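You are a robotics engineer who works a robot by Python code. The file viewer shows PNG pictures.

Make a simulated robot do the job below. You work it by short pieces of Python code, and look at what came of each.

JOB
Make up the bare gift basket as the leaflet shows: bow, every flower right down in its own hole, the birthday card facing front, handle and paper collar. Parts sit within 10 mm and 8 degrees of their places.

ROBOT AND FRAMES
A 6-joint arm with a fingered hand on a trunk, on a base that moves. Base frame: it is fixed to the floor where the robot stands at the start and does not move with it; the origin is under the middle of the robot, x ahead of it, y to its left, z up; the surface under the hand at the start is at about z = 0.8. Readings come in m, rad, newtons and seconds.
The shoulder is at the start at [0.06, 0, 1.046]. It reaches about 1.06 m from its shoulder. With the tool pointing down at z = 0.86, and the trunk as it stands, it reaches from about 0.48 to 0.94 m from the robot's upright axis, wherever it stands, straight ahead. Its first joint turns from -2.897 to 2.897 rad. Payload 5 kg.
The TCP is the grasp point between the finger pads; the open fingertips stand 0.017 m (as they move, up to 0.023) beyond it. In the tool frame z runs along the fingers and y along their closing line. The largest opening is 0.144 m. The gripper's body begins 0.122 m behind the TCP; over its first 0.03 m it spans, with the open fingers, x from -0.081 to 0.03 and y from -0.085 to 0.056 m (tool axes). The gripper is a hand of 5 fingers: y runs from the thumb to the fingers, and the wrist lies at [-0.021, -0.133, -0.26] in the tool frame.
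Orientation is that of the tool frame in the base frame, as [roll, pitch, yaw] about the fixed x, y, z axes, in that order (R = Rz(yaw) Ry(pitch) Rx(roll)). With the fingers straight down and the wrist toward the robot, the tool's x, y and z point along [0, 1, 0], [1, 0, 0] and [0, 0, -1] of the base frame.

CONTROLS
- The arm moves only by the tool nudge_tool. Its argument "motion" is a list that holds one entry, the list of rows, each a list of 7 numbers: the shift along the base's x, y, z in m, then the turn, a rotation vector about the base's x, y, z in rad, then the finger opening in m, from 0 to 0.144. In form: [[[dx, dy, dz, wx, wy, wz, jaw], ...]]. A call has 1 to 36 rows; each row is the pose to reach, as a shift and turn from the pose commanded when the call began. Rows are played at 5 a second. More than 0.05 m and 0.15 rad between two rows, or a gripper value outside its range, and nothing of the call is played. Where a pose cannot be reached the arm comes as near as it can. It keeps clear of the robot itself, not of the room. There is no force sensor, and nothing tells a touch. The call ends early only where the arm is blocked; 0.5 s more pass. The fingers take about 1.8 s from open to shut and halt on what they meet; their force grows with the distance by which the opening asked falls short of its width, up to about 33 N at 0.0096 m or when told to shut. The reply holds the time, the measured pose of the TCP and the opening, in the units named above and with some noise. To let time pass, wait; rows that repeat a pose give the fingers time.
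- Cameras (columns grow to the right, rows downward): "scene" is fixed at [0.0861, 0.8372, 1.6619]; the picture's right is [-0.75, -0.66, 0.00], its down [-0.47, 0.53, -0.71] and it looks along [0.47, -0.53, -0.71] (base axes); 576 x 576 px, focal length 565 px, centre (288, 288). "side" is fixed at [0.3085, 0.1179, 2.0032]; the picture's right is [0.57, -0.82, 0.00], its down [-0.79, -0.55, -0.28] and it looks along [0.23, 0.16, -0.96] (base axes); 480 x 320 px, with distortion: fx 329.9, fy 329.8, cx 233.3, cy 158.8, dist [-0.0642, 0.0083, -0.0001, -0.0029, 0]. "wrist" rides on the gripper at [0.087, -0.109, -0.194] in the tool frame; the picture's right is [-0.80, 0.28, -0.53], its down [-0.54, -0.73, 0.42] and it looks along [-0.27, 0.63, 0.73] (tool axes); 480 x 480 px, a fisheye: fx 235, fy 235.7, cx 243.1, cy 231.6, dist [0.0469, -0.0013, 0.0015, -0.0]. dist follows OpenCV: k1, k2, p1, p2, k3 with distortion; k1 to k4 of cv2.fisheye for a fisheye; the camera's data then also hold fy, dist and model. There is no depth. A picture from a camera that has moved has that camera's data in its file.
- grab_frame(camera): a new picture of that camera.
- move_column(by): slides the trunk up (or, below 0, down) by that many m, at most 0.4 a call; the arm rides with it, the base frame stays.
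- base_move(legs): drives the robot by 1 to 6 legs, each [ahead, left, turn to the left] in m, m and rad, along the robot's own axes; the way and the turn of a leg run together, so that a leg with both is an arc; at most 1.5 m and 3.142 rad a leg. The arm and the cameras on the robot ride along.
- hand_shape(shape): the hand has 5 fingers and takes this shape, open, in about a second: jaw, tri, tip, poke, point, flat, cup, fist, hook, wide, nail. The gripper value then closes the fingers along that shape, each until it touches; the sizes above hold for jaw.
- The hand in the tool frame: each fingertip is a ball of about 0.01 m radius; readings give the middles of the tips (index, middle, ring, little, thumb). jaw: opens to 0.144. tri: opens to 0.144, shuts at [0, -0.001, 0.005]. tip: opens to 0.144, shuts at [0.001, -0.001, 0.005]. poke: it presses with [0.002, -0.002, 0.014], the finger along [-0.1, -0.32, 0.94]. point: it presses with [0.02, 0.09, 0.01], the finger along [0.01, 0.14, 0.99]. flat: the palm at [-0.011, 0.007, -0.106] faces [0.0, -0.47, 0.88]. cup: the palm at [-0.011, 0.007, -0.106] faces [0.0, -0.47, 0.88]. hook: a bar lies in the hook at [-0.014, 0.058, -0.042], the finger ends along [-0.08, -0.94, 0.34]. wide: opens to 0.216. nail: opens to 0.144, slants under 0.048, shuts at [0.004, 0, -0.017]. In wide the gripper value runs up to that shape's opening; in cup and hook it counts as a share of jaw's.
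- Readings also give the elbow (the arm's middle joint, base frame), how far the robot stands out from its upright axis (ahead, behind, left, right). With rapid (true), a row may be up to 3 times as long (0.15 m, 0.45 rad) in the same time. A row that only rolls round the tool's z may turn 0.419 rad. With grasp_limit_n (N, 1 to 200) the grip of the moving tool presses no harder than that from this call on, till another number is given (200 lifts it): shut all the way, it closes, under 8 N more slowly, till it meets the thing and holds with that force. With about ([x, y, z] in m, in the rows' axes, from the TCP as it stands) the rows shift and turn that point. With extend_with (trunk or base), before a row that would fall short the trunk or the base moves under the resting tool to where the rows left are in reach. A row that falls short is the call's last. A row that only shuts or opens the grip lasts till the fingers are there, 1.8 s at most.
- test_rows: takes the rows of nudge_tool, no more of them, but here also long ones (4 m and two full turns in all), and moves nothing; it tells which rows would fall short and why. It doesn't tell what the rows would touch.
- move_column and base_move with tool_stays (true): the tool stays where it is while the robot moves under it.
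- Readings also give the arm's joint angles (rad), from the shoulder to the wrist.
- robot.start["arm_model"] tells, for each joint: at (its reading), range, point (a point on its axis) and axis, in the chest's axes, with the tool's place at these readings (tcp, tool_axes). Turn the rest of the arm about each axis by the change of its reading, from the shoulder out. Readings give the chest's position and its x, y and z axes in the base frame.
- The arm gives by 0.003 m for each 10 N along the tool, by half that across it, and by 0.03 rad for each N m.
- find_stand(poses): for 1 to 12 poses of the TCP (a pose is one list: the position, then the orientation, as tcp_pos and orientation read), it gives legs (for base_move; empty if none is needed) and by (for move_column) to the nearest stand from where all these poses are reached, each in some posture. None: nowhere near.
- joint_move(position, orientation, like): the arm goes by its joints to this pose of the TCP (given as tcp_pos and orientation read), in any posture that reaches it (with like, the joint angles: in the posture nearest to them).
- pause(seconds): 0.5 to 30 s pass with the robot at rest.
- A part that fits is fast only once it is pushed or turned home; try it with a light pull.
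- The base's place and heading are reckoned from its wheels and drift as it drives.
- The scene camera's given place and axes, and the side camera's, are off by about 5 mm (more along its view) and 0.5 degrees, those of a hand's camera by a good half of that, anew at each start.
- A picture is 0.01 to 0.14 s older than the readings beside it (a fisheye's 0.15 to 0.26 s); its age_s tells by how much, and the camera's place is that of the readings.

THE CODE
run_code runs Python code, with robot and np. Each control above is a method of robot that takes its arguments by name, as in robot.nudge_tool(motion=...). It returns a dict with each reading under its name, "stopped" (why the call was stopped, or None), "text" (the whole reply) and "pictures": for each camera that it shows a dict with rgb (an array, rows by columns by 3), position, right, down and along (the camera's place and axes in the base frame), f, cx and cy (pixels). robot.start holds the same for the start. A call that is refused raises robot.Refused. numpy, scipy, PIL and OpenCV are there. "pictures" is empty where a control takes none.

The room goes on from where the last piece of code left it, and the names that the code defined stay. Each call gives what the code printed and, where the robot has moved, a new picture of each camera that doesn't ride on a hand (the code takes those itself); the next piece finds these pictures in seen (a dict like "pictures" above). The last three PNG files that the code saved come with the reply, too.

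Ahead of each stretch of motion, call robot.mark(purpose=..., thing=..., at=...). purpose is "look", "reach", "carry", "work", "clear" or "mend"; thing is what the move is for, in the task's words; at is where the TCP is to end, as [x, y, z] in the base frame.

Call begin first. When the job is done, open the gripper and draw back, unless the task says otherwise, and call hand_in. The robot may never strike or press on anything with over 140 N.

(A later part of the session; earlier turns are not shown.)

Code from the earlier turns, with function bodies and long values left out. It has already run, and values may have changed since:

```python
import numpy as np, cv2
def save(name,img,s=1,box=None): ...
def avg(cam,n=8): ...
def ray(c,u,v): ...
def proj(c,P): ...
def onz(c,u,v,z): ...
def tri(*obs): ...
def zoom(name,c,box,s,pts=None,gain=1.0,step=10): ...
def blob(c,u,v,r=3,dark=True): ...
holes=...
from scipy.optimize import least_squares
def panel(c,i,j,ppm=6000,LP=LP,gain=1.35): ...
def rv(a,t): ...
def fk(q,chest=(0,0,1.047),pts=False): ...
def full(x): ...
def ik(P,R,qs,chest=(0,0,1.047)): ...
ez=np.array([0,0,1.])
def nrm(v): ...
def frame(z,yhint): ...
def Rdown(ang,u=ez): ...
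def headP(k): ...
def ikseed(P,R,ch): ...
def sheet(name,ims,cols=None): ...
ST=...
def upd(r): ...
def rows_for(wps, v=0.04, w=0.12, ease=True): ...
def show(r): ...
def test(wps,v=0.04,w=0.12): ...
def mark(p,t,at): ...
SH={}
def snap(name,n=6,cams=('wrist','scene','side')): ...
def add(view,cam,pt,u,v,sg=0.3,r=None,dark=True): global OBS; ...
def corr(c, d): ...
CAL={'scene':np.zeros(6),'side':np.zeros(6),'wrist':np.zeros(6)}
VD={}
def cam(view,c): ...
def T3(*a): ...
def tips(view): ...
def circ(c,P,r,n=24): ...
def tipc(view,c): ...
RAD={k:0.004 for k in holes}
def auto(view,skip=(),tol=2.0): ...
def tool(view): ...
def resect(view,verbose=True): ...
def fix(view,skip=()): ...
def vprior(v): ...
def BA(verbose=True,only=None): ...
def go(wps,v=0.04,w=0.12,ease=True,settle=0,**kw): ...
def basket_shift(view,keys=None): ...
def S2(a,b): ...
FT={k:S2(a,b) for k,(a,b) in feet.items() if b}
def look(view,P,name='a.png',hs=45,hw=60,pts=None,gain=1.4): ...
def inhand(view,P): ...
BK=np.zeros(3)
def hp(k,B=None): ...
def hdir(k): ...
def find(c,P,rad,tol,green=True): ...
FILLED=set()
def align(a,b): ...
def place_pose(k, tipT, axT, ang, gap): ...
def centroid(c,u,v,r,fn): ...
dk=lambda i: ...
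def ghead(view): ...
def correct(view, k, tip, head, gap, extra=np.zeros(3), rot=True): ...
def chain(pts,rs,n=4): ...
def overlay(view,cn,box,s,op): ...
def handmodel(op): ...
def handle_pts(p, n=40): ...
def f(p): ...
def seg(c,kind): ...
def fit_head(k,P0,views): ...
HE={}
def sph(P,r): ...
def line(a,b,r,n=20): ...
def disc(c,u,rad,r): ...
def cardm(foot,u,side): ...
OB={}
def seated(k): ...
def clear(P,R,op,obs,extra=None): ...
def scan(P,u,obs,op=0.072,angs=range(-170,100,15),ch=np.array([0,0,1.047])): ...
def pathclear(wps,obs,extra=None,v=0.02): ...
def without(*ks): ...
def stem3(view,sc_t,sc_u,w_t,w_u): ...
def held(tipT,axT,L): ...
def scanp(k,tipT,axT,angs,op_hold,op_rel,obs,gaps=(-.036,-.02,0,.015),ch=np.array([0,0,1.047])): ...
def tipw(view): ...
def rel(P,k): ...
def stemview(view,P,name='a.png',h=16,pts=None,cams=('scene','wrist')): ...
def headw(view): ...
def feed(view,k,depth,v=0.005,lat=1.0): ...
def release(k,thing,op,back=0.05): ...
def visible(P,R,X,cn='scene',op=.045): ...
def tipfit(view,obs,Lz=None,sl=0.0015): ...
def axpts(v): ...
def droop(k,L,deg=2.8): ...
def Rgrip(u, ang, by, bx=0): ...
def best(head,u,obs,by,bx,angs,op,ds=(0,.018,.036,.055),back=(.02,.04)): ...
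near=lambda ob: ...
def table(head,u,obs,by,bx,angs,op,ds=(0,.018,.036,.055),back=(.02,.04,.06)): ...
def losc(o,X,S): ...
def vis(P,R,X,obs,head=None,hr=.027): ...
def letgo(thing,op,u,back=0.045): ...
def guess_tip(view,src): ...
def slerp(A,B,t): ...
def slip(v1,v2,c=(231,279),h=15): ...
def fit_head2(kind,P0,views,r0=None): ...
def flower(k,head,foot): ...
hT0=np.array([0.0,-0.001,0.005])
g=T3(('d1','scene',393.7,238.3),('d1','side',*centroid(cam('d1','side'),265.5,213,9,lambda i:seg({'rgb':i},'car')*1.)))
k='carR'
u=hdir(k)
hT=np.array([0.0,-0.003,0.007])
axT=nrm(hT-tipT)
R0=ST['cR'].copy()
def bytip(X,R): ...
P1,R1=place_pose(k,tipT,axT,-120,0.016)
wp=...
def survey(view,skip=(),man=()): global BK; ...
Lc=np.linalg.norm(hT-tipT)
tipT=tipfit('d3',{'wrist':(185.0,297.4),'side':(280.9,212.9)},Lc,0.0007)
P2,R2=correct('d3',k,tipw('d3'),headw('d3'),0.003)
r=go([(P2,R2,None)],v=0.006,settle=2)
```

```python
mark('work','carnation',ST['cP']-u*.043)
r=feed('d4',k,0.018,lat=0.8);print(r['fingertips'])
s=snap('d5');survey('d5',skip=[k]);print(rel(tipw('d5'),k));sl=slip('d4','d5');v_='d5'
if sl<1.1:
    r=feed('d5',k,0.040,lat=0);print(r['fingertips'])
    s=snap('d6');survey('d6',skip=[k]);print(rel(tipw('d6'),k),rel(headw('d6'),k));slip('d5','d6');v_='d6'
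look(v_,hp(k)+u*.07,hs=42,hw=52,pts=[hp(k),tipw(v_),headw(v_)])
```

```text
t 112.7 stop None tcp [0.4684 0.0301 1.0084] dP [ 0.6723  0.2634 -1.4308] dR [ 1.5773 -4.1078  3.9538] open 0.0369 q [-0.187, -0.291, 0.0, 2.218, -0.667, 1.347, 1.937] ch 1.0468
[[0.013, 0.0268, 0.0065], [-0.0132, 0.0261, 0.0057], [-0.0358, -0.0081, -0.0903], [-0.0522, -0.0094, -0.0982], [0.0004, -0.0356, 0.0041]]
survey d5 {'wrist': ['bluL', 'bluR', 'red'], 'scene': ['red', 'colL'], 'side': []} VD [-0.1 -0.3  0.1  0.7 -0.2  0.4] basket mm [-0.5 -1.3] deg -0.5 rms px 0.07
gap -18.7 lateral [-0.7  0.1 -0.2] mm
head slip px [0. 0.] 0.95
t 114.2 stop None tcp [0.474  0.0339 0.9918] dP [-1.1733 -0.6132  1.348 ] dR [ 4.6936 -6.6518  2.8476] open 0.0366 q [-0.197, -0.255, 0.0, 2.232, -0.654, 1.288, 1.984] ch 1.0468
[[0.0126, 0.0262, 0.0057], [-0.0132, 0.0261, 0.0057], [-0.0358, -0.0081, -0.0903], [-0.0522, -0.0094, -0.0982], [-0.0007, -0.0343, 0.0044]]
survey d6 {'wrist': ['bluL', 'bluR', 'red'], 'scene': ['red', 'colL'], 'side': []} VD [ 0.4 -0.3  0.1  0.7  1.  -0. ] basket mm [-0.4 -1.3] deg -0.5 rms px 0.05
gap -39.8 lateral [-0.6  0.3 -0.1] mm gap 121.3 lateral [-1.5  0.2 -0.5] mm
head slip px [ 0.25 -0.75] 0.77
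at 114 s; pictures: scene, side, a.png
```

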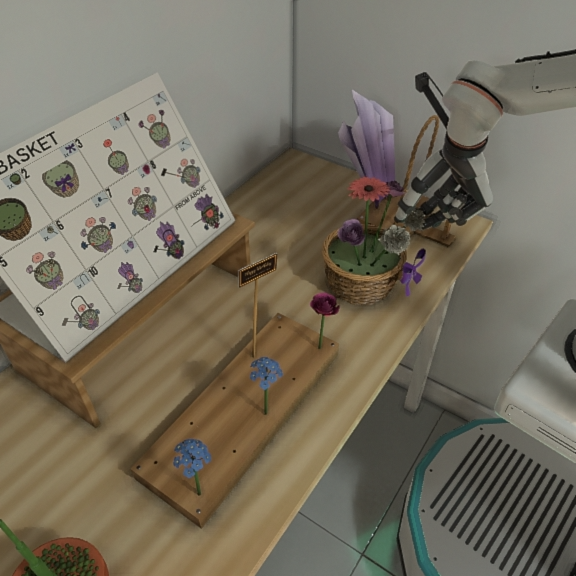

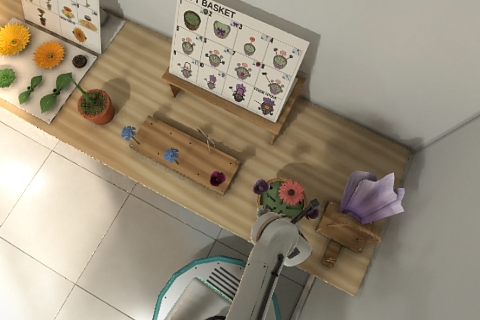

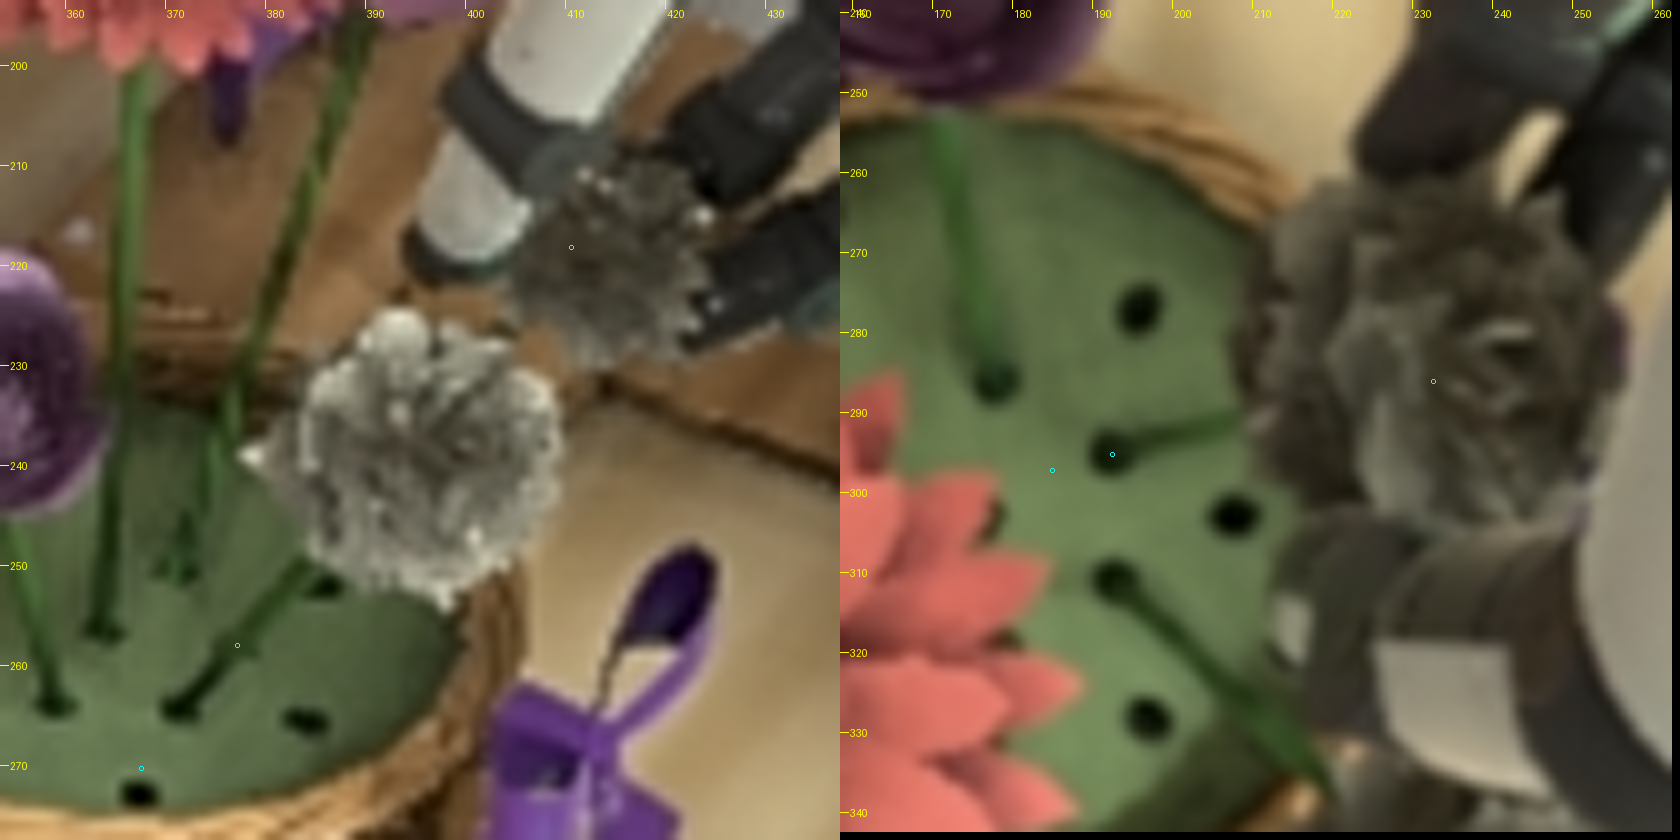

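```python
FILLED.add(k);OB['carR']=flower('carR',droop('carR',.123,3.3),hp('carR'))
def table(head,u,obs,by,bx,angs,op,ds=(0,.018,.036,.055),back=(.02,.04,.06),chz=1.047,thr=0.008):
    o=[]
    for a in angs:
        R=Rgrip(u,a,by,bx);P=head-R@hT0
        c=min([clear(P+u*d,R,op-.015,obs) for d in ds]+[clear(P-R[:,2]*d,R,op,obs) for d in (0,)+back])
        if c[0]<thr: continue
        qs=[ikseed(P+u*d,R,np.array([0,0,chz])) for d in(0,.06)];e=max(x[1] for x in qs)
        o.append('%d:%d%s%s q7=%.1f'%(a,c[0]*1000,c[1],'' if e<1e-3 else ' X%d'%(e*1000),qs[0][0][6]))
    print('   ',by,bx,' | '.join(o))
ob=near(OB);ob.pop('leaf')
for k_ in('bluR','bluL','red'):
    print(k_);L_=.114
    for by,bx in((0,0),(0,12),(0,25),(20,10),(-20,10)): table(hp(k_)+hdir(k_)*L_,hdir(k_),ob,by,bx,range(-180,180,12),.062)
    ob[k_]=flower(k_,droop(k_,L_,3.3),hp(k_))
```

```text
bluR
    0 0 -48:8carR X19 q7=-0.4 | -36:9purR X24 q7=-1.0 | 156:11purR q7=2.0
    0 12 -132:10carR q7=1.4 | -48:10carR q7=-0.6 | -36:8purR q7=-0.9 | 156:10carR q7=2.1
    0 25 -180:8purR q7=1.8 | -144:9purR q7=1.2 | -132:14carR q7=1.0 | -120:9carR q7=0.8 | -60:9carR q7=-0.4 | -48:9handle q7=-0.6 | 156:9carR q7=2.2 | 168:12purR q7=2.0
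    20 10 -48:12carR X13 q7=-1.2 | -36:8purR q7=-1.5
    -20 10 
bluL
    0 0 -156:11carL q7=3.0 | 36:11purL q7=0.7
    0 12 -168:10purL q7=-2.9 | -156:11carL X19 q7=-3.0 | 48:8carL q7=0.1
    0 25 -180:10purL q7=-2.5 | -168:14purL q7=-2.7 | -156:10carL q7=-2.9 | 144:12purL q7=-1.9 | 156:9purL q7=-2.1 | 168:8purL q7=-2.3
    20 10 -168:11purL q7=-2.8 | -156:9carL X10 q7=-2.9
    -20 10 -156:10purL q7=2.8 | 36:10purL q7=0.7 | 48:10carL q7=0.5
red
    0 0 
    0 12 
    0 25 -180:10carR X31 q7=-3.0 | -168:9carL X34 q7=3.0 | -108:10carR X49 q7=2.2
    20 10 
    -20 10
at 114 s; pictures: none, as the robot has not moved
```

```python
def flower(k,head,foot):
    u=nrm(head-foot)
    if k=='gerb': H=disc(head,u,.026,.007)
    elif k[:3]=='car': H=sph(head+u*.004,.0225)
    elif k[:3]=='blu': H=sph(head,.023)
    else: H=sph(head,.024)
    return np.vstack([H,line(foot,head,.003)])
OB['carR']=flower('carR',droop('carR',.123,3.3),hp('carR'));OB['carL']=flower('carL',g[0],hp('carL'))
for k_ in('purL','purR'): OB[k_]=flower(k_,droop(k_,.139,3.5),hp(k_))
ob=near(OB);ob.pop('leaf')
for k_ in('bluR','bluL','red'):
    print(k_);L_=.114
    for by,bx in (((0,0),(0,10)) if k_!='red' else ((0,0),(0,12),(30,0),(-30,0),(50,0),(-50,0),(30,12),(-30,12))): table(hp(k_)+hdir(k_)*L_,hdir(k_),ob,by,bx,range(-180,180,8),.058,chz=.93,thr=.008 if k_!='red' else .002)
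    ob[k_]=flower(k_,droop(k_,L_,3.3),hp(k_))
```

```text
bluR
    0 0 -132:9carR q7=1.5 | -44:12carR q7=-0.2 | -36:9purR q7=-0.5 | 148:8carR q7=2.0 | 156:12purR q7=1.9
    0 10 -140:8purR q7=1.4 | -132:11carR q7=1.3 | -52:9carR q7=-0.1 | -44:14carR q7=-0.4 | -36:8purR q7=-0.6 | 156:12carR q7=2.1 | 164:10purR q7=2.0
bluL
    0 0 -164:8purL q7=2.7 | -156:11carL q7=2.6 | 36:11purL q7=0.1 | 44:11carL q7=-0.2
    0 10 -164:12purL q7=3.0 | -156:12carL q7=2.8 | 44:9purL q7=-0.2 | 140:8purL q7=-2.3
red
    0 0 -180:5carR q7=2.8 | -172:5carL q7=2.7 | -108:4carL q7=2.4 | -100:6carR q7=2.3 | -92:2carR q7=2.3 | 92:7carL q7=-3.0 | 100:5carR X5 q7=-3.0
    0 12 -180:8carR q7=2.9 | -172:9carL q7=2.8 | -164:5carL q7=2.8 | -116:4carL q7=2.4 | -108:8carL q7=2.3 | -100:6carR q7=2.2 | 92:3carL q7=-2.6 | 100:7carL q7=-2.7 | 108:3carR q7=-2.7 | 172:3carR q7=3.0
    30 0 -180:2carL q7=-2.9 | -116:2carL X22 q7=3.0 | -108:6carL X15 q7=3.0 | -100:9carR X26 q7=3.0 | -92:5carR X46 q7=2.9
    -30 0 -172:5carR q7=1.9 | -164:3carL q7=1.8 | 84:4carL X58 q7=2.8 | 92:9carL X41 q7=2.6 | 100:6carR X24 q7=2.5
    50 0 -116:2carL X1 q7=1.7 | -108:7carL X26 q7=1.7 | -100:12carL X56 q7=1.7 | -92:9carR X77 q7=1.7 | -84:4carR X101 q7=1.6
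    -50 0 76:3carL X132 q7=0.1 | 84:8carL X109 q7=2.0 | 92:11carR X86 q7=1.9 | 100:6carR X63 q7=1.8
    30 12 -180:4carL q7=-2.7 | -124:3carL X11 q7=-3.0 | -116:7carL X34 q7=3.0 | -108:9carR X44 q7=3.0 | -100:5carR X61 q7=2.9 | 164:2carR q7=-2.6 | 172:6carR q7=-2.7
    -30 12 -172:6carR q7=1.8 | -164:8carL q7=1.8 | -156:4carL q7=1.8 | -100:3carL q7=1.5 | 92:5carL X63 q7=3.0 | 100:10carL X51 q7=2.9 | 108:6carR X38 q7=2.7 | 116:2carR X24 q7=2.5
at 114 s; pictures: none, as the robot has not moved
```

```python
for chz in(0.96,0.93):
    ch=np.array([0,0,chz]);print(chz)
    for nm,P,R in [('bluB',HE['bluB'][:3]+[0,0,.12],Rgrip(ez,-44,0,5)),('bluB0',HE['bluB'][:3],Rgrip(ez,-44,0,5)),('bluA',HE['bluA'][:3]+[0,0,.10],Rgrip(ez,40,0,0)),('red',HE['red'][:3]+[0,0,.1],Rgrip(ez,-104,0,8)),
      ('bluR',hp('bluR')+hdir('bluR')*.11,Rgrip(hdir('bluR'),-44,0,5)),('bluR2',hp('bluR')+hdir('bluR')*.2,Rgrip(hdir('bluR'),-44,0,5)),('bluL',hp('bluL')+hdir('bluL')*.11,Rgrip(hdir('bluL'),40,0,0)),('bluL2',hp('bluL')+hdir('bluL')*.2,Rgrip(hdir('bluL'),40,0,0)),
      ('red1',hp('red')+hdir('red')*.11,Rgrip(hdir('red'),-104,0,8)),('red2',hp('red')+hdir('red')*.2,Rgrip(hdir('red'),-104,0,8)),('card',np.array([.55,.38,1.14]),Rdown(-19)),('han',np.array([.575,.087,1.25]),Rdown(0))]:
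        q,e=ikseed(P,R,ch);print('  ',nm,q.round(2),round(e,4))
ob={k_:v for k_,v in OB.items() if k_.startswith('r') and k_ not in('rbluB','rim')}
table(HE['bluB'][:3],ez,ob,0,5,range(-70,10,10),.066,ds=(0,.03),chz=.94)
```

```text
0.96
   bluB [-1.05  0.46  0.    1.   -1.31  2.15  0.87] 0.0
   bluB0 [-1.05  0.44  0.    1.32 -1.11  1.78  1.22] 0.0
   bluA [-1.05  0.47  0.    1.06 -0.48  1.16 -0.04] 0.0
   red [-0.76  0.35  0.    1.19 -1.43  2.63  1.29] 0.0
   bluR [ 0.46 -0.49  0.    2.47  0.63  0.75 -0.36] 0.0
   bluR2 [ 0.67 -0.54  0.    2.32  0.47  1.09 -0.47] 0.0
   bluL [-0.7  -0.48  0.    2.42 -1.05  0.7   0.05] 0.0
   bluL2 [-0.91 -0.51  0.    2.27 -1.09  1.02 -0.05] 0.0
   red1 [-0.65 -0.58  0.    2.48 -1.16  1.39  2.4 ] 0.0
   red2 [-0.8  -0.77  0.    2.41 -1.26  1.76  2.18] 0.0
   card [-0.83  0.26  0.    1.15 -1.06  1.68  0.52] 0.0
   han [-0.13 -0.04  0.    1.21 -0.47  1.58 -0.47] 0.0
0.93
   bluB [-1.05  0.49  0.    0.87 -1.4   2.27  0.74] 0.0
   bluB0 [-1.05  0.43  0.    1.26 -1.14  1.86  1.15] 0.0
   bluA [-1.05  0.49  0.    0.95 -0.5   1.26 -0.09] 0.0
   red [-0.76  0.37  0.    1.09 -1.65  2.86  1.05] 0.0
   bluR [ 0.46 -0.52  0.    2.41  0.54  0.83 -0.28] 0.0
   bluR2 [ 0.67 -0.55  0.    2.26  0.42  1.16 -0.42] 0.0
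   bluL [-0.7  -0.5   0.    2.36 -0.99  0.76 -0.07] 0.0
   bluL2 [-0.91 -0.52  0.    2.2  -1.06  1.08 -0.14] 0.0
   red1 [-0.65 -0.6   0.    2.42 -1.16  1.46  2.31] 0.0
   red2 [-0.8  -0.77  0.    2.34 -1.29  1.84  2.1 ] 0.0
   card [-0.83  0.29  0.    1.03 -1.1   1.78  0.43] 0.0
   han [-0.13  0.02  0.    1.07 -0.52  1.7  -0.51] 0.0
    0 5 -70:37rcard q7=1.2 | -60:29rcard q7=1.2 | -50:23rcard q7=1.2 | -40:21rcard q7=1.1 | -30:18rcard q7=1.1 | -20:16rcard q7=1.0 | -10:20rcard q7=0.9 | 0:12rcard q7=0.7
at 114 s; pictures: none, as the robot has not moved
```

```python
zt=-ST['cR'][:,2];c0=letgo('carnation',0.060,zt)
hT0=np.array([0.0,-0.002,0.005]);bB=HE['bluB'][:3]+[0,0,0.003]
Rg=Rgrip(ez,-46,0,5);pg=bB-Rg@hT0;pre=pg-Rg[:,2]*0.055
wp=[(c0+zt*0.06,None,None),(np.array([0.445,0.14,1.10]),slerp(ST['cR'],Rg,.35),0.066),(np.array([0.45,0.32,1.12]),slerp(ST['cR'],Rg,.8),0.07),(pre+[0,0,.095],Rg,0.07)]
pathclear(wp,without('carR'))
mark('reach','blue flower',pg)
r=go(wp,v=0.036)
b4=ST['r']['chest position'][2]
r=robot.move_column(by=-0.095);upd(r);dz=r['chest position'][2]-b4;ST['cP']=ST['cP']+[0,0,dz];show(r)
s=snap('b0');survey('b0')
look('b0',pg,hs=60,hw=60,pts=[HE['bluB'][:3]]+tipc('b0','wrist'))
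zoom('b.png',cam('b0','side'),(245,170,330,250),10,None,1.3)
```

```text
t 115.9 stop None tcp [0.4741 0.0338 0.9914] dP [-1.0733 -0.7132  0.948 ] dR [ 2.4628 -4.5156  4.1763] open 0.0602 q [-0.197, -0.253, 0.0, 2.232, -0.654, 1.288, 1.984] ch 1.0468
min clearance 0.0249 gerb at 0 / 29 [0.4679 0.0279 1.0073]
t 120.3 stop None tcp [0.4624 0.4633 1.1123] dP [ 0.6684 -0.3399  0.8216] dR [1.6179 6.812  2.3819] open 0.0687 q [-1.037, 0.435, 0.0, 1.15, -1.208, 2.0, 1.035] ch 1.0461
t 122.0 stop None tcp [0.4616 0.4624 1.0164] dP [-0.1316 -1.2399 -0.1784] dR [3.178  5.5606 2.3883] open 0.0687 q [-1.037, 0.435, 0.0, 1.15, -1.21, 2.002, 1.035] ch 0.9512
survey b0 {'wrist': [], 'scene': [], 'side': []} VD [0. 0. 0. 0. 0. 0.] basket mm [-0.4 -1.3] deg -0.5 rms px None
at 122 s; pictures: scene, side, a.png, b.png
```

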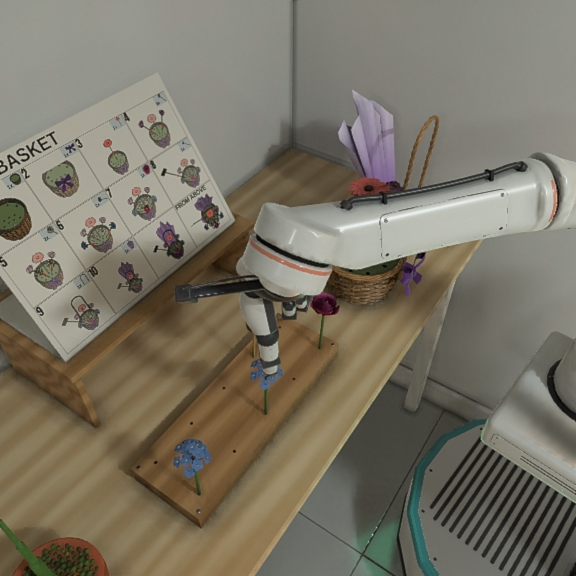

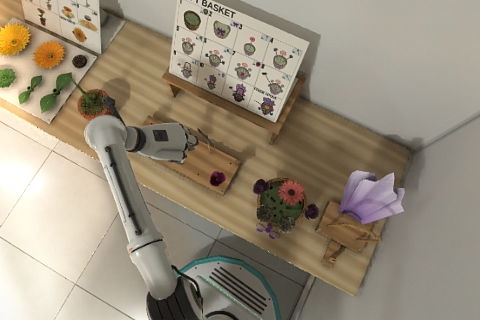

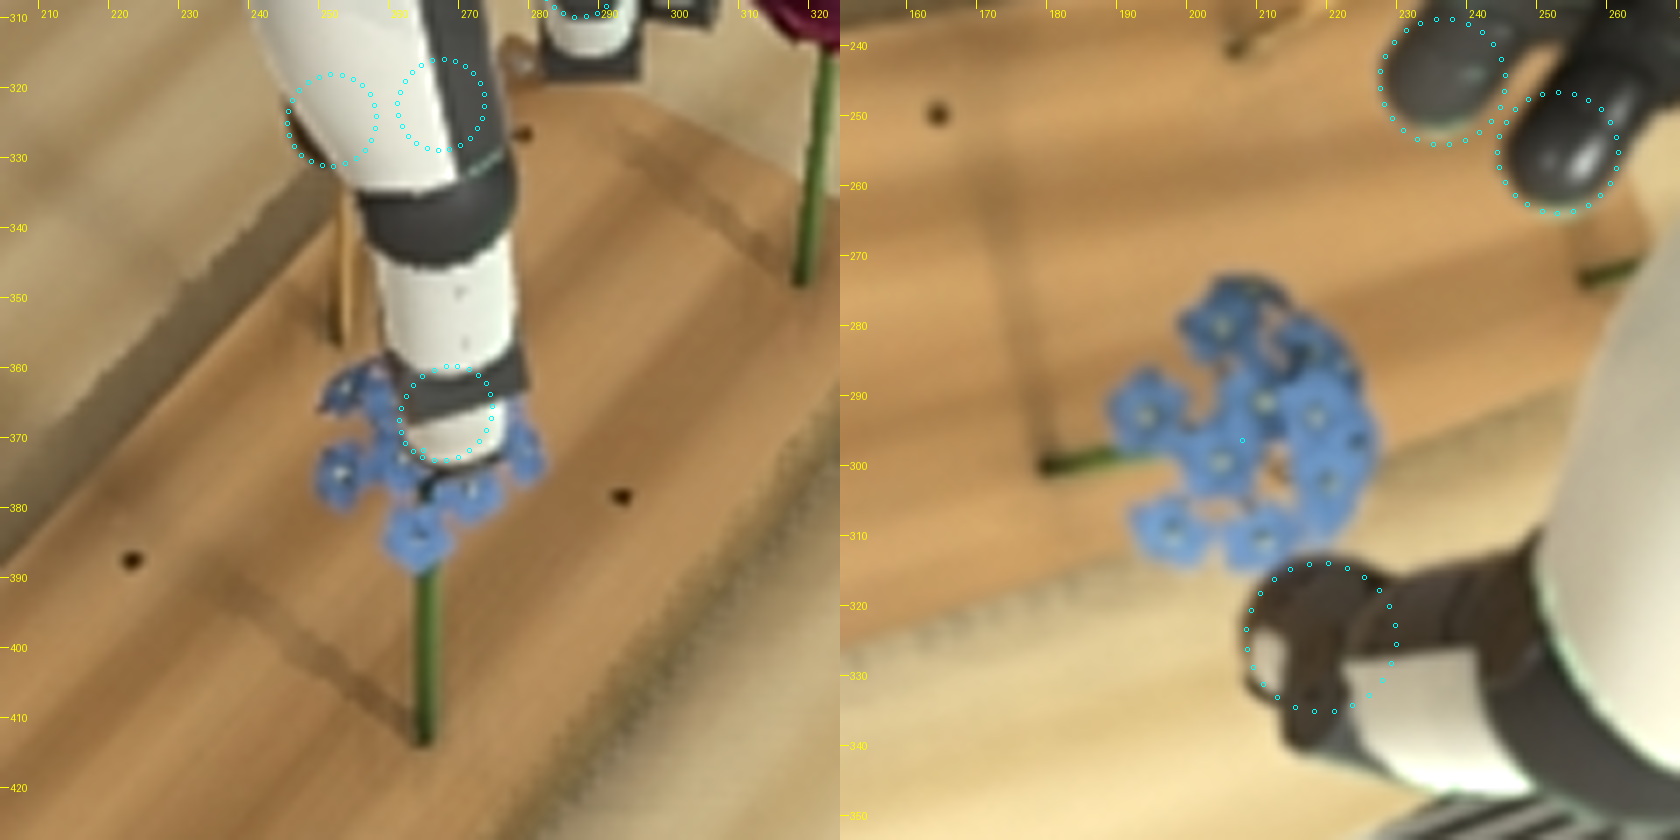

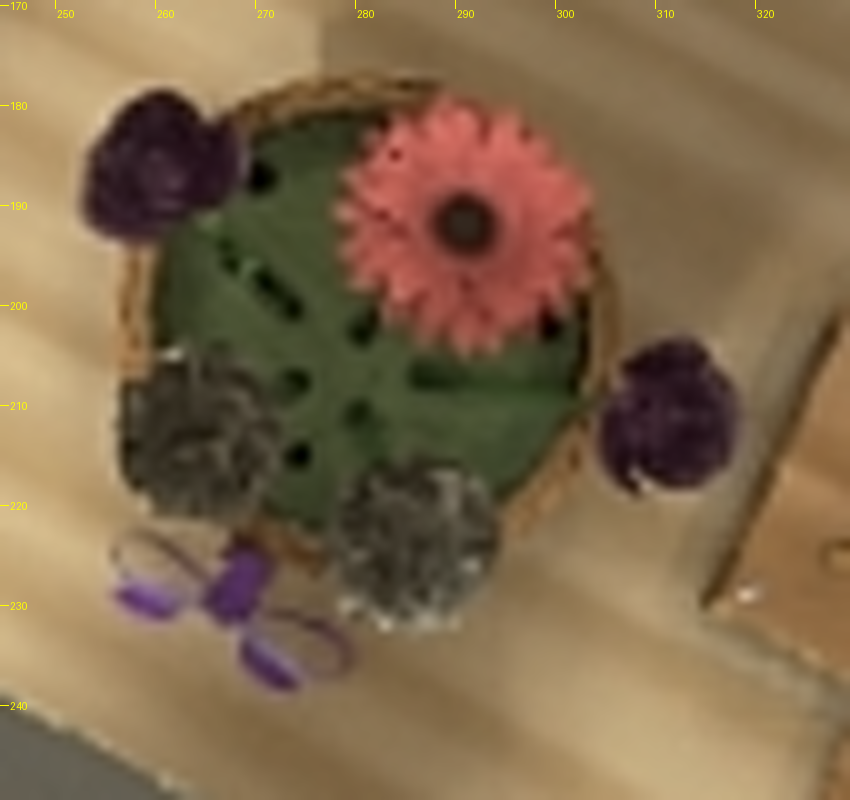

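```python
g_=T3(('0','scene',265.8,372.3),('b0','wrist',207.8,294.7),('g1','wrist',135,313));print(g_,HE['bluB'])
bB=np.r_[(g_[0][:2]+HE['bluB'][:2])/2,HE['bluB'][2]+0.002];pg=bB-Rg@hT0
r=go([(pg,None,0.068)],v=0.022)
r=go([(None,None,0.0)],grasp_limit_n=6);print(r['fingertips'])
def circle(r):
    a,b,_,_,c=np.array(r['fingertips']);A=2*np.array([b[:2]-a[:2],c[:2]-a[:2]]);x=np.linalg.solve(A,[b[:2]@b[:2]-a[:2]@a[:2],c[:2]@c[:2]-a[:2]@a[:2]]);print('grip centre',x,'radius',(np.linalg.norm(x-a[:2])-.01).round(4));return x
circle(r);s=snap('b1')
look('b1',pg-[0,0,.04],hs=52,hw=52)
```

```text
(array([0.4576, 0.4666, 0.9505]), [0.0012, 0.0009, 0.0008]) [0.4561 0.4682 0.9539 0.0236 0.0204]
t 123.3 stop None tcp [0.457  0.464  0.9608] dP [-1.735  -1.8364  0.1123] dR [1.6179 6.812  2.3819] open 0.0687 q [-1.044, 0.433, 0.0, 1.288, -1.127, 1.843, 1.192] ch 0.9512
t 124.8 stop None tcp [0.4572 0.4639 0.9609] dP [-1.535  -1.9364  0.2123] dR [0.3665 5.2518 2.3849] open 0.0445 q [-1.044, 0.433, 0.0, 1.288, -1.129, 1.843, 1.192] ch 0.9511
[[0.0124, 0.0314, 0.0066], [-0.012, 0.0317, 0.0055], [-0.0348, -0.0097, -0.0782], [-0.0513, -0.0107, -0.0877], [0.0002, -0.0339, 0.0038]]
grip centre [-0.0002 -0.    ] radius 0.0239
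at 125 s; pictures: scene, side, a.png
```

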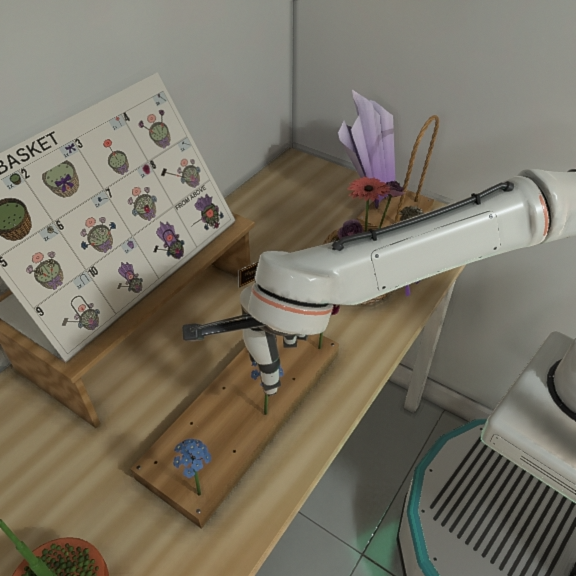

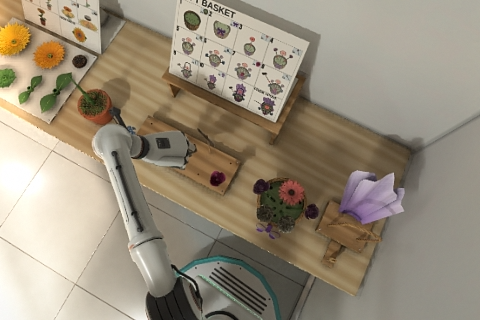

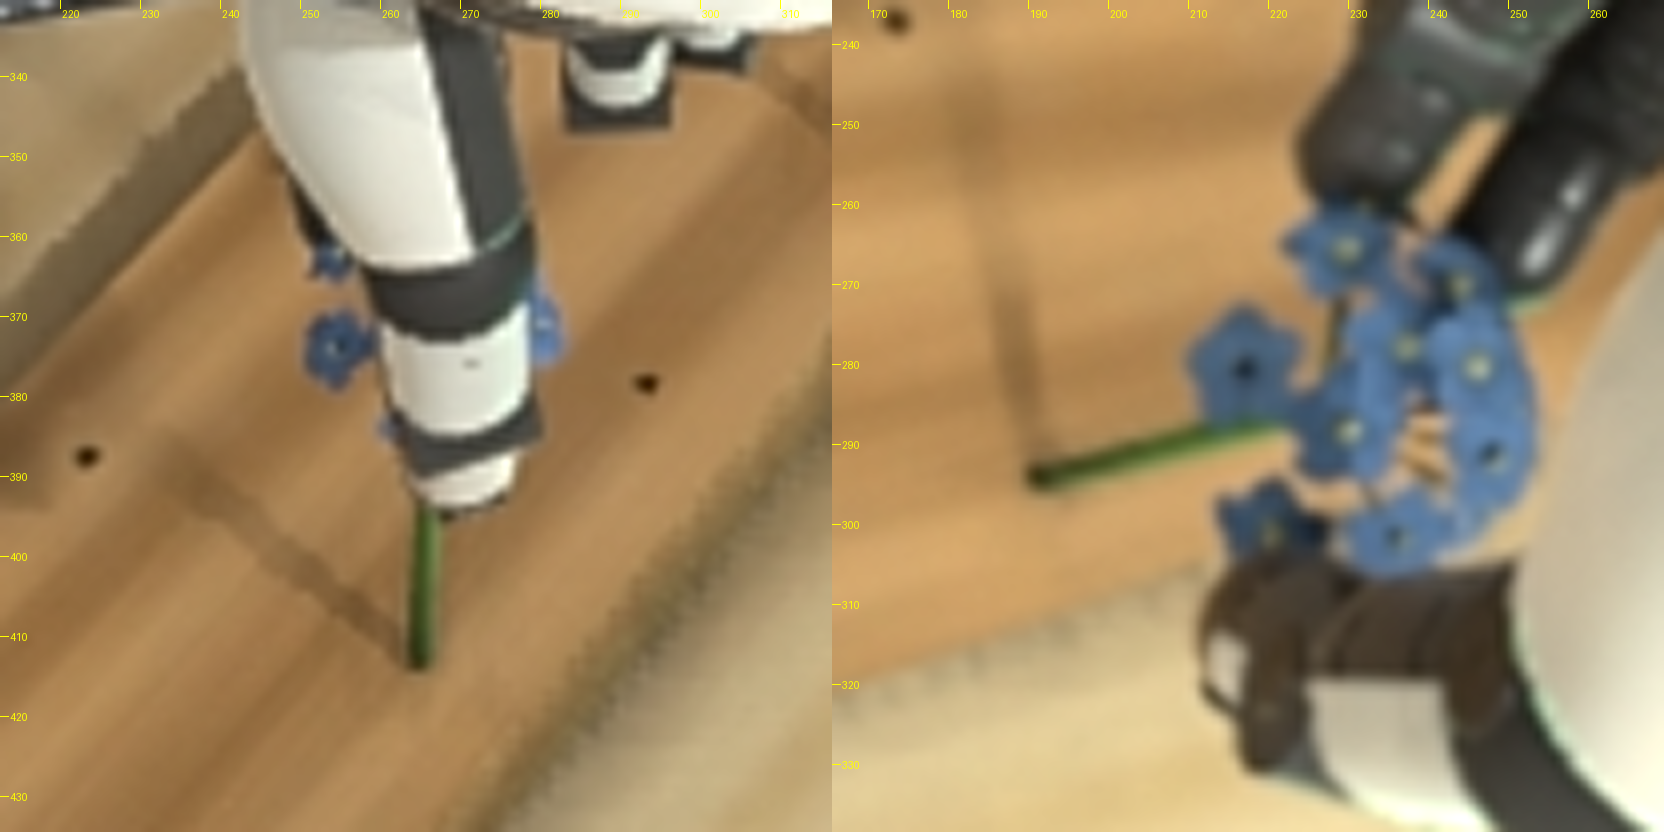

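```python
OB.pop('rbluB');k='bluR';u=hdir(k);hT=np.array([0.0,0.0,0.006]);tipT=guess_tip('b1','bluB');axT=nrm(hT-tipT);print(tipT)
c0=ST['cP'].copy();ur=nrm(HE['bluB'][:3]-FT['bluB'])
wp=[(c0+ur*0.052,None,None),(np.array([0.42,0.40,1.09]),None,None)]
pathclear(wp,OB,held(tipT,axT,.14))
mark('carry','blue flower',wp[-1][0])
r=go(wp,v=0.02,settle=2);print(r['fingertips']);circle(r)
s=snap('b2');slip('b1','b2',(236,282))
look('b2',ST['P']-[0,0,.08],hs=60,hw=46,pts=[tipw('b2'),headw('b2')])
```

```text
[0.0082 0.0173 0.1596]
min clearance 0.031 rcard at 1 / 8 [0.4566 0.4656 1.0005]
t 127.2 stop None tcp [0.4197 0.3987 1.0901] dP [-0.3 -1.3  0.1] dR [1.1466 4.6261 2.3871] open 0.0421 q [-1.044, 0.215, 0.0, 1.271, -1.29, 2.135, 0.915] ch 0.9512
[[0.0127, 0.0311, 0.0057], [-0.0119, 0.0314, 0.0058], [-0.036, -0.0067, -0.0928], [-0.0517, -0.0082, -0.1001], [0.0002, -0.0332, 0.0039]]
grip centre [0.     0.0002] radius 0.0234
head slip px [ 0.5  -1.25] 0.85
at 127 s; pictures: scene, side, a.png
```

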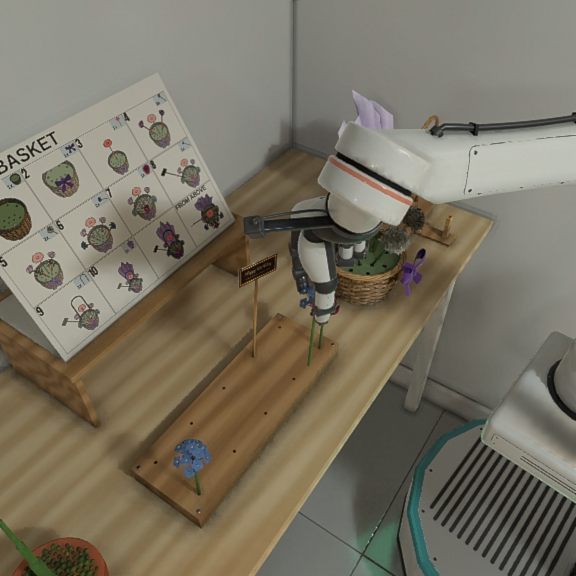

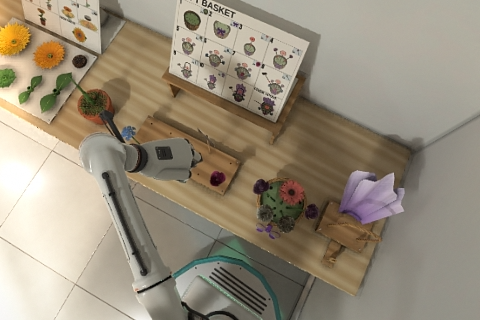

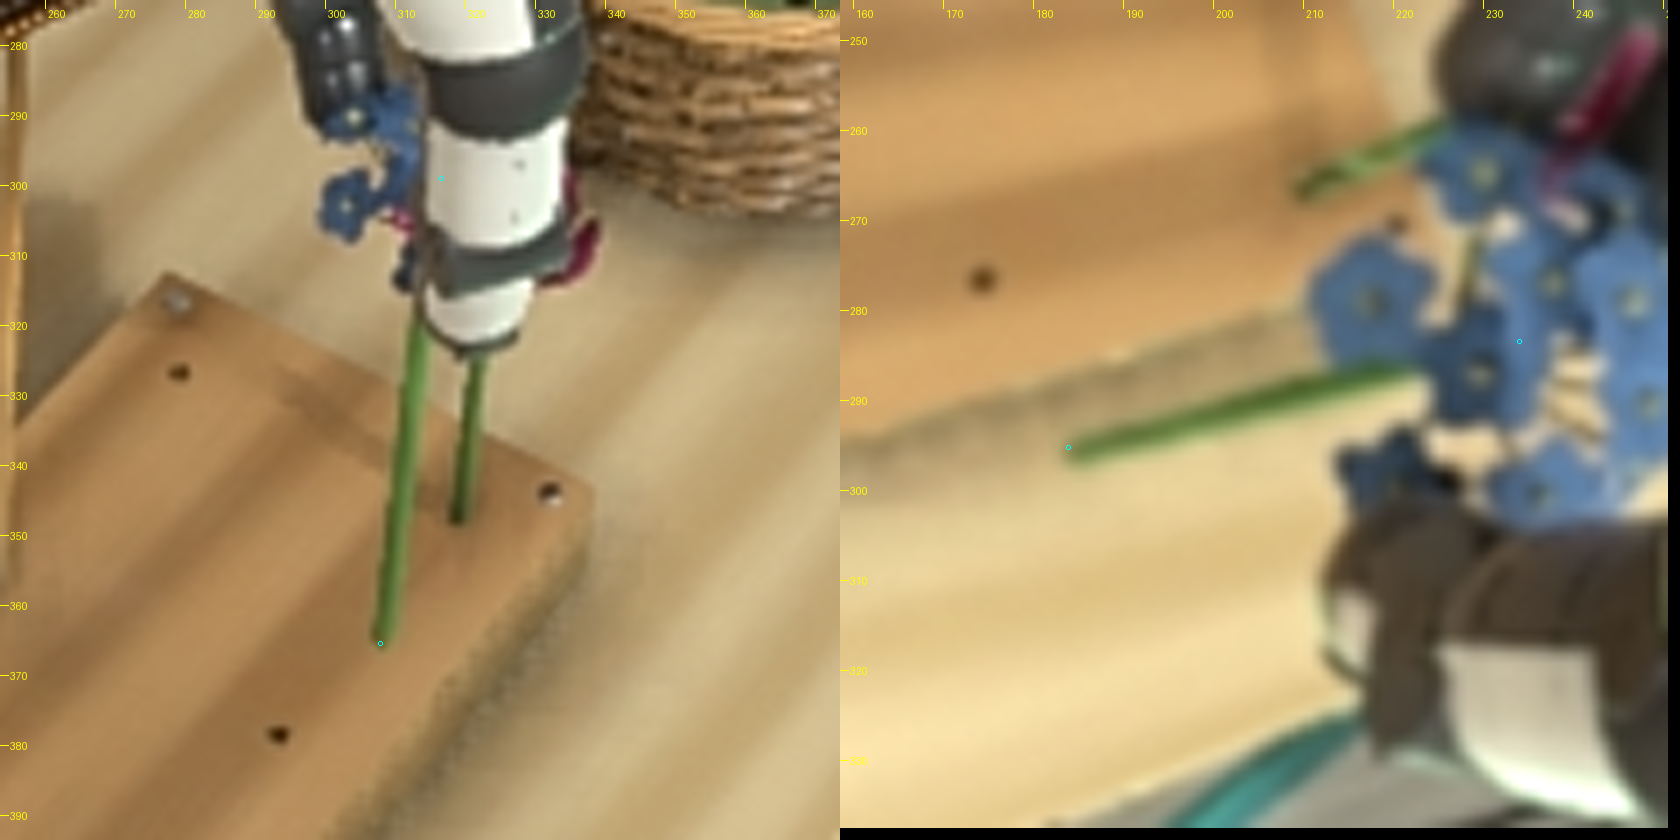

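```python
CH=np.array([0,0,0.951])
tipT=tipfit('b2',{'scene':(308.2,364.5),'wrist':(184.3,296.2)},0.1547);axT=nrm(hT-tipT)
scanp(k,tipT,axT,(-52,-48,-44,-40,-36),.044,.058,near(OB),gaps=(-.04,-.02,0,.015),ch=CH)
P1,R1=place_pose(k,tipT,axT,-44,0.016);R0=ST['cR'].copy()
wp=[bytip([0.41,0.27,0.965],slerp(R0,R1,.1)),bytip([0.395,0.12,0.985],slerp(R0,R1,.3)),bytip([0.42,0.02,0.975],slerp(R0,R1,.6)),(P1+u*0.05,R1,None),(P1,None,None)]
pathclear(wp,without('rim'),held(tipT,axT,.135));pathclear(wp[:-1],OB,held(tipT,axT,.135));test(wp);print(vis(P1,R1,hp(k)+u*.016,near(OB),P1+R1@hT))
```

```text
tip inhand [0.0077 0.0159 0.1568] res [ 0.5  1.4  0.3 -1.2 -1.9] gap -120.3 lateral [-133.1  299.1  150.1] mm
-52 9.7 carR | 9.2 carR | ik 0
-48 11.8 carR | 11.6 carR | ik 0
-44 13.8 carR | 14.1 carR | ik 0
-40 11.6 purR | 12.5 purR | ik 0
-36 8.1 purR | 9.0 purR | ik 0
min clearance 0.0161 carR at 24 / 30 [ 0.416  -0.0593  1.0834]
min clearance 0.0156 carR at 24 / 28 [ 0.4107 -0.0551  1.0895]
16 would fall short: row 8, 9, 10, 11, 12, 13, 14, 15, 16 (row 8: the arm would meet the robot's body; short by 0.018 m and 0.017 rad; the last pose is in reach with the trunk moved by -0.25 m; with extend_with the robot looks for a place from which the rows are in reach)
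fingertips at the last pose, as now bent (base frame): [[0.496, -0.061, 1.01], [0.482, -0.076, 0.995], [0.417, -0.127, 1.065], [0.407, -0.141, 1.062], [0.434, -0.036, 1.013]]
wrist 4/31 scene -5/136 side 2/82
at 127 s; pictures: scene, side
```

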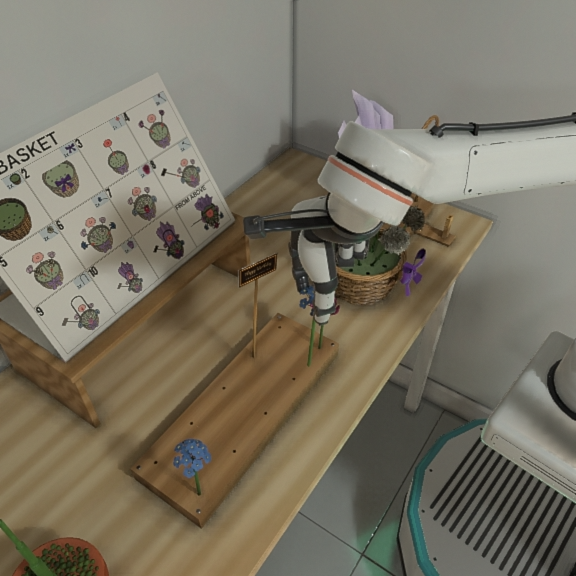

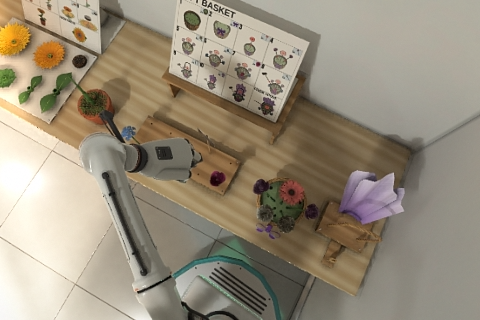

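```python
def testposes(L,v=0.2,w=0.4):
    rows,out=rows_for(L,v,w,False);r=robot.test_rows(motion=[rows]);t=r['text'].split('\n')[0]
    q,e=ikseed(L[-1][0],L[-1][1],np.array(ST['r']['chest position']));print(len(rows),t[:260],q.round(2));return r
mid=(np.array([0.47,0.1,1.15]),Rdown(-60),None)
for k_,a,bx in(('bluR',-44,6),('bluR',-134,6),('bluR',-134,15),('bluL',40,0),('bluL',-160,8),('red',-104,8),('red',-176,12),('red',-176,20)):
    u_=hdir(k_);R=Rgrip(u_,a,0,bx);print(k_,a,bx,end=': ')
    m=(mid[0],slerp(ST['cR'],R,.5),None)
    testposes([m,(hp(k_)+u_*.2,R,None),(hp(k_)+u_*.11,R,None)])
```

```text
bluR -44 6: 4 would fall short: row 3, 4 (row 3: the arm would meet the robot's body; short by 0.101 m and 0.192 rad; another posture of the arm reaches the last pose; with extend_with the robot looks for a place from which the rows are in reach) [ 0.47 -0.48  0.    2.44  0.6   0.8  -0.35]
bluR -134 6: 5 every row is in reach [ 0.24 -0.19  0.    2.02 -0.31  1.58  1.45]
bluR -134 15: 5 every row is in reach [ 0.35 -0.23  0.    2.09 -0.12  1.51  1.32]
bluL 40 0: 5 every row is in reach [-0.7  -0.49  0.    2.4  -1.03  0.71  0.01]
bluL -160 8: 6 every row is in reach [-0.78  0.18  0.    1.76 -1.2   2.14  2.93]
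red -104 8: 4 would fall short: row 3, 4 (row 3: the arm would meet the robot's body; short by 0.031 m and 0.14 rad; the last pose is in reach with the trunk moved by 0.05 m; with extend_with the robot looks for a place from which the rows are in reach) [-0.65 -0.59  0.    2.47 -1.16  1.41  2.37]
red -176 12: 7 would fall short: row 6, 7 (row 6: the arm would meet the robot's body; short by 0.032 m and 0.227 rad; another posture of the arm reaches the last pose; with extend_with the robot looks for a place from which the rows are in reach) [-0.31 -0.53  0.    2.31 -0.47  1.35  2.91]
red -176 20: 7 would fall short: row 5, 6, 7 (row 5: the arm would meet the robot's body; short by 0.019 m and 0.14 rad; the last pose is in reach with the trunk moved by -0.35 m; with extend_with the robot looks for a place from which the rows are in reach) [-0.32 -0.65  0.    2.42 -0.44  1.19  2.99]
at 127 s; pictures: scene, side
```

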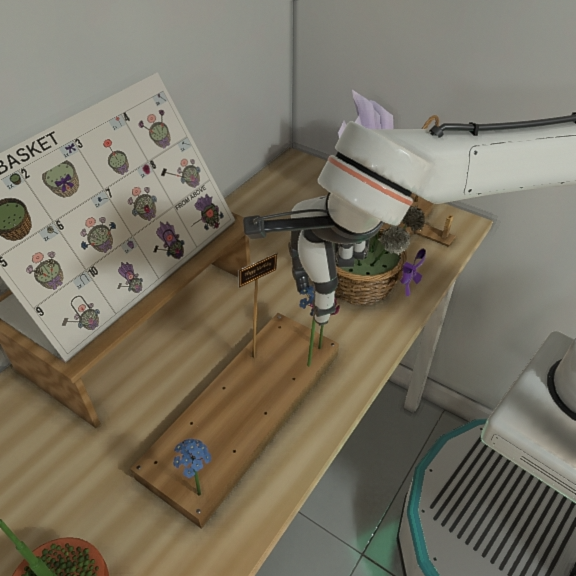

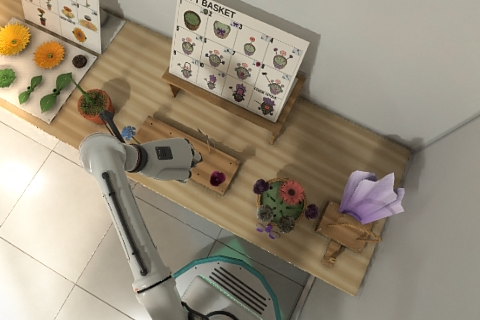

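```python
scanp(k,tipT,axT,(-142,-138,-134,-130,-126),.044,.058,near(OB),gaps=(-.04,-.02,0,.015),ch=CH)
for a in(-138,-134,-130):
    for g_ in(.016,.003):
        P1,R1=place_pose(k,tipT,axT,a,g_);print(a,g_,vis(P1,R1,hp(k)+u*g_,near(OB),P1+R1@hT,.024))
P1,R1=place_pose(k,tipT,axT,-134,0.016);R0=ST['cR'].copy()
wp=[bytip([0.41,0.27,0.965],slerp(R0,R1,.25)),bytip([0.40,0.12,0.985],slerp(R0,R1,.5)),bytip([0.43,0.01,0.975],slerp(R0,R1,.78)),(P1+u*0.05,R1,None),(P1,None,None)]
pathclear(wp,without('rim'),held(tipT,axT,.135));pathclear(wp[:-1],OB,held(tipT,axT,.135));test(wp);
```

```text
-142 7.8 purR | 6.4 purR | ik 0
-138 9.7 purR | 8.6 purR | ik 0
-134 11.8 purR | 10.9 purR | ik 0
-130 10.6 carR | 10.2 carR | ik 0
-126 8.7 carR | 7.8 carR | ik 0
-138 0.016 wrist 17/31 scene -5/138 side 2/67
-138 0.003 wrist 13/31 scene 2/138 side 6/66
-134 0.016 wrist 15/31 scene -5/138 side 2/66
-134 0.003 wrist 11/31 scene 2/137 side 6/65
-130 0.016 wrist 14/31 scene -5/137 side 2/65
-130 0.003 wrist 10/31 scene 2/136 side 6/64
min clearance 0.0173 carR at 26 / 34 [ 0.4109 -0.0717  1.0924]
min clearance 0.0171 carR at 26 / 31 [ 0.4139 -0.0727  1.0887]
18 every row is in reach
fingertips at the last pose, as now bent (base frame): [[0.459, -0.077, 0.983], [0.439, -0.063, 0.986], [0.402, -0.091, 1.085], [0.387, -0.086, 1.092], [0.477, -0.035, 1.031]]
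at 127 s; pictures: scene, side
```

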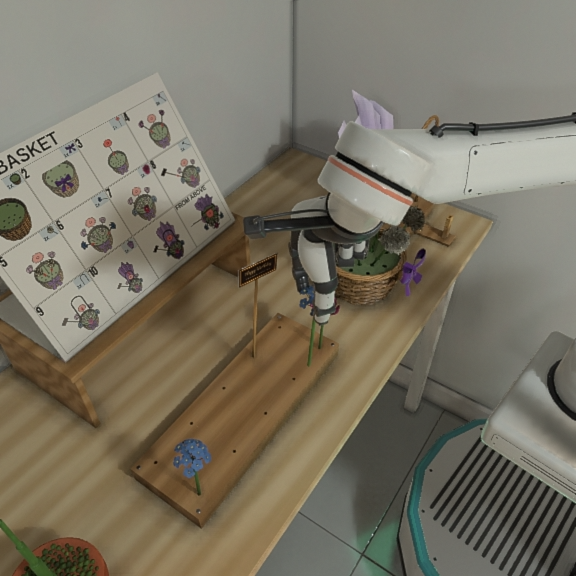

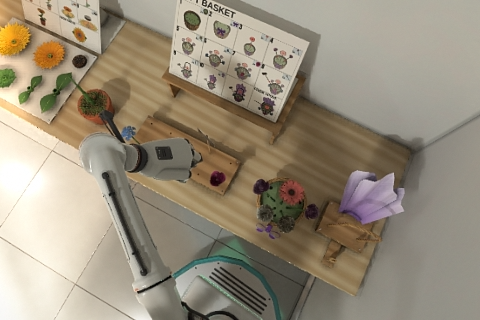

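```python
P1,R1=place_pose(k,tipT,axT,-133,0.018)
wp=[bytip([0.41,0.27,0.965],slerp(R0,R1,.25)),bytip([0.40,0.12,0.985],slerp(R0,R1,.5)),bytip([0.43,0.005,0.975],slerp(R0,R1,.78)),(P1+u*0.05,R1,None),(P1,None,None)]
mark('carry','blue flower',P1-u*.057)
r=go(wp,v=0.03,w=0.11,settle=2);print(r['fingertips']);circle(r)
s=snap('b3');survey('b3');print(rel(tipw('b3'),k));slip('b2','b3',(236,282))
stemview('b3',hp(k)+u*.02,h=20,pts=[hp(k),tipw('b3')],cams=('scene','side','wrist'))
look('b3',hp(k)+u*.09,'b.png',hs=60,hw=52,pts=[hp(k),tipw('b3'),headw('b3')])
```

```text
t 132.6 stop None tcp [ 0.4589 -0.0583  1.0124] dP [-1.4577 -1.5938 -0.2232] dR [ 1.4238  2.079  -0.7226] open 0.0414 q [0.368, -0.208, 0.0, 1.908, -0.41, 1.81, 1.199] ch 0.9508
[[0.0127, 0.0311, 0.0057], [-0.011, 0.0315, 0.0052], [-0.0359, -0.0063, -0.0931], [-0.0517, -0.0082, -0.1001], [0.0003, -0.0331, 0.0051]]
grip centre [0.0003 0.0002] radius 0.0233
survey b3 {'wrist': ['bluR', 'red'], 'scene': ['red', 'colL'], 'side': []} VD [-0.1 -0.5  0.2  1.5 -0.1  0.1] basket mm [-0.5 -1.2] deg -0.7 rms px 0.08
gap 19.6 lateral [-2.5 -1.3 -1.9] mm
head slip px [-0.25  0.25] 0.85
at 133 s; pictures: scene, side, a.png, b.png
```

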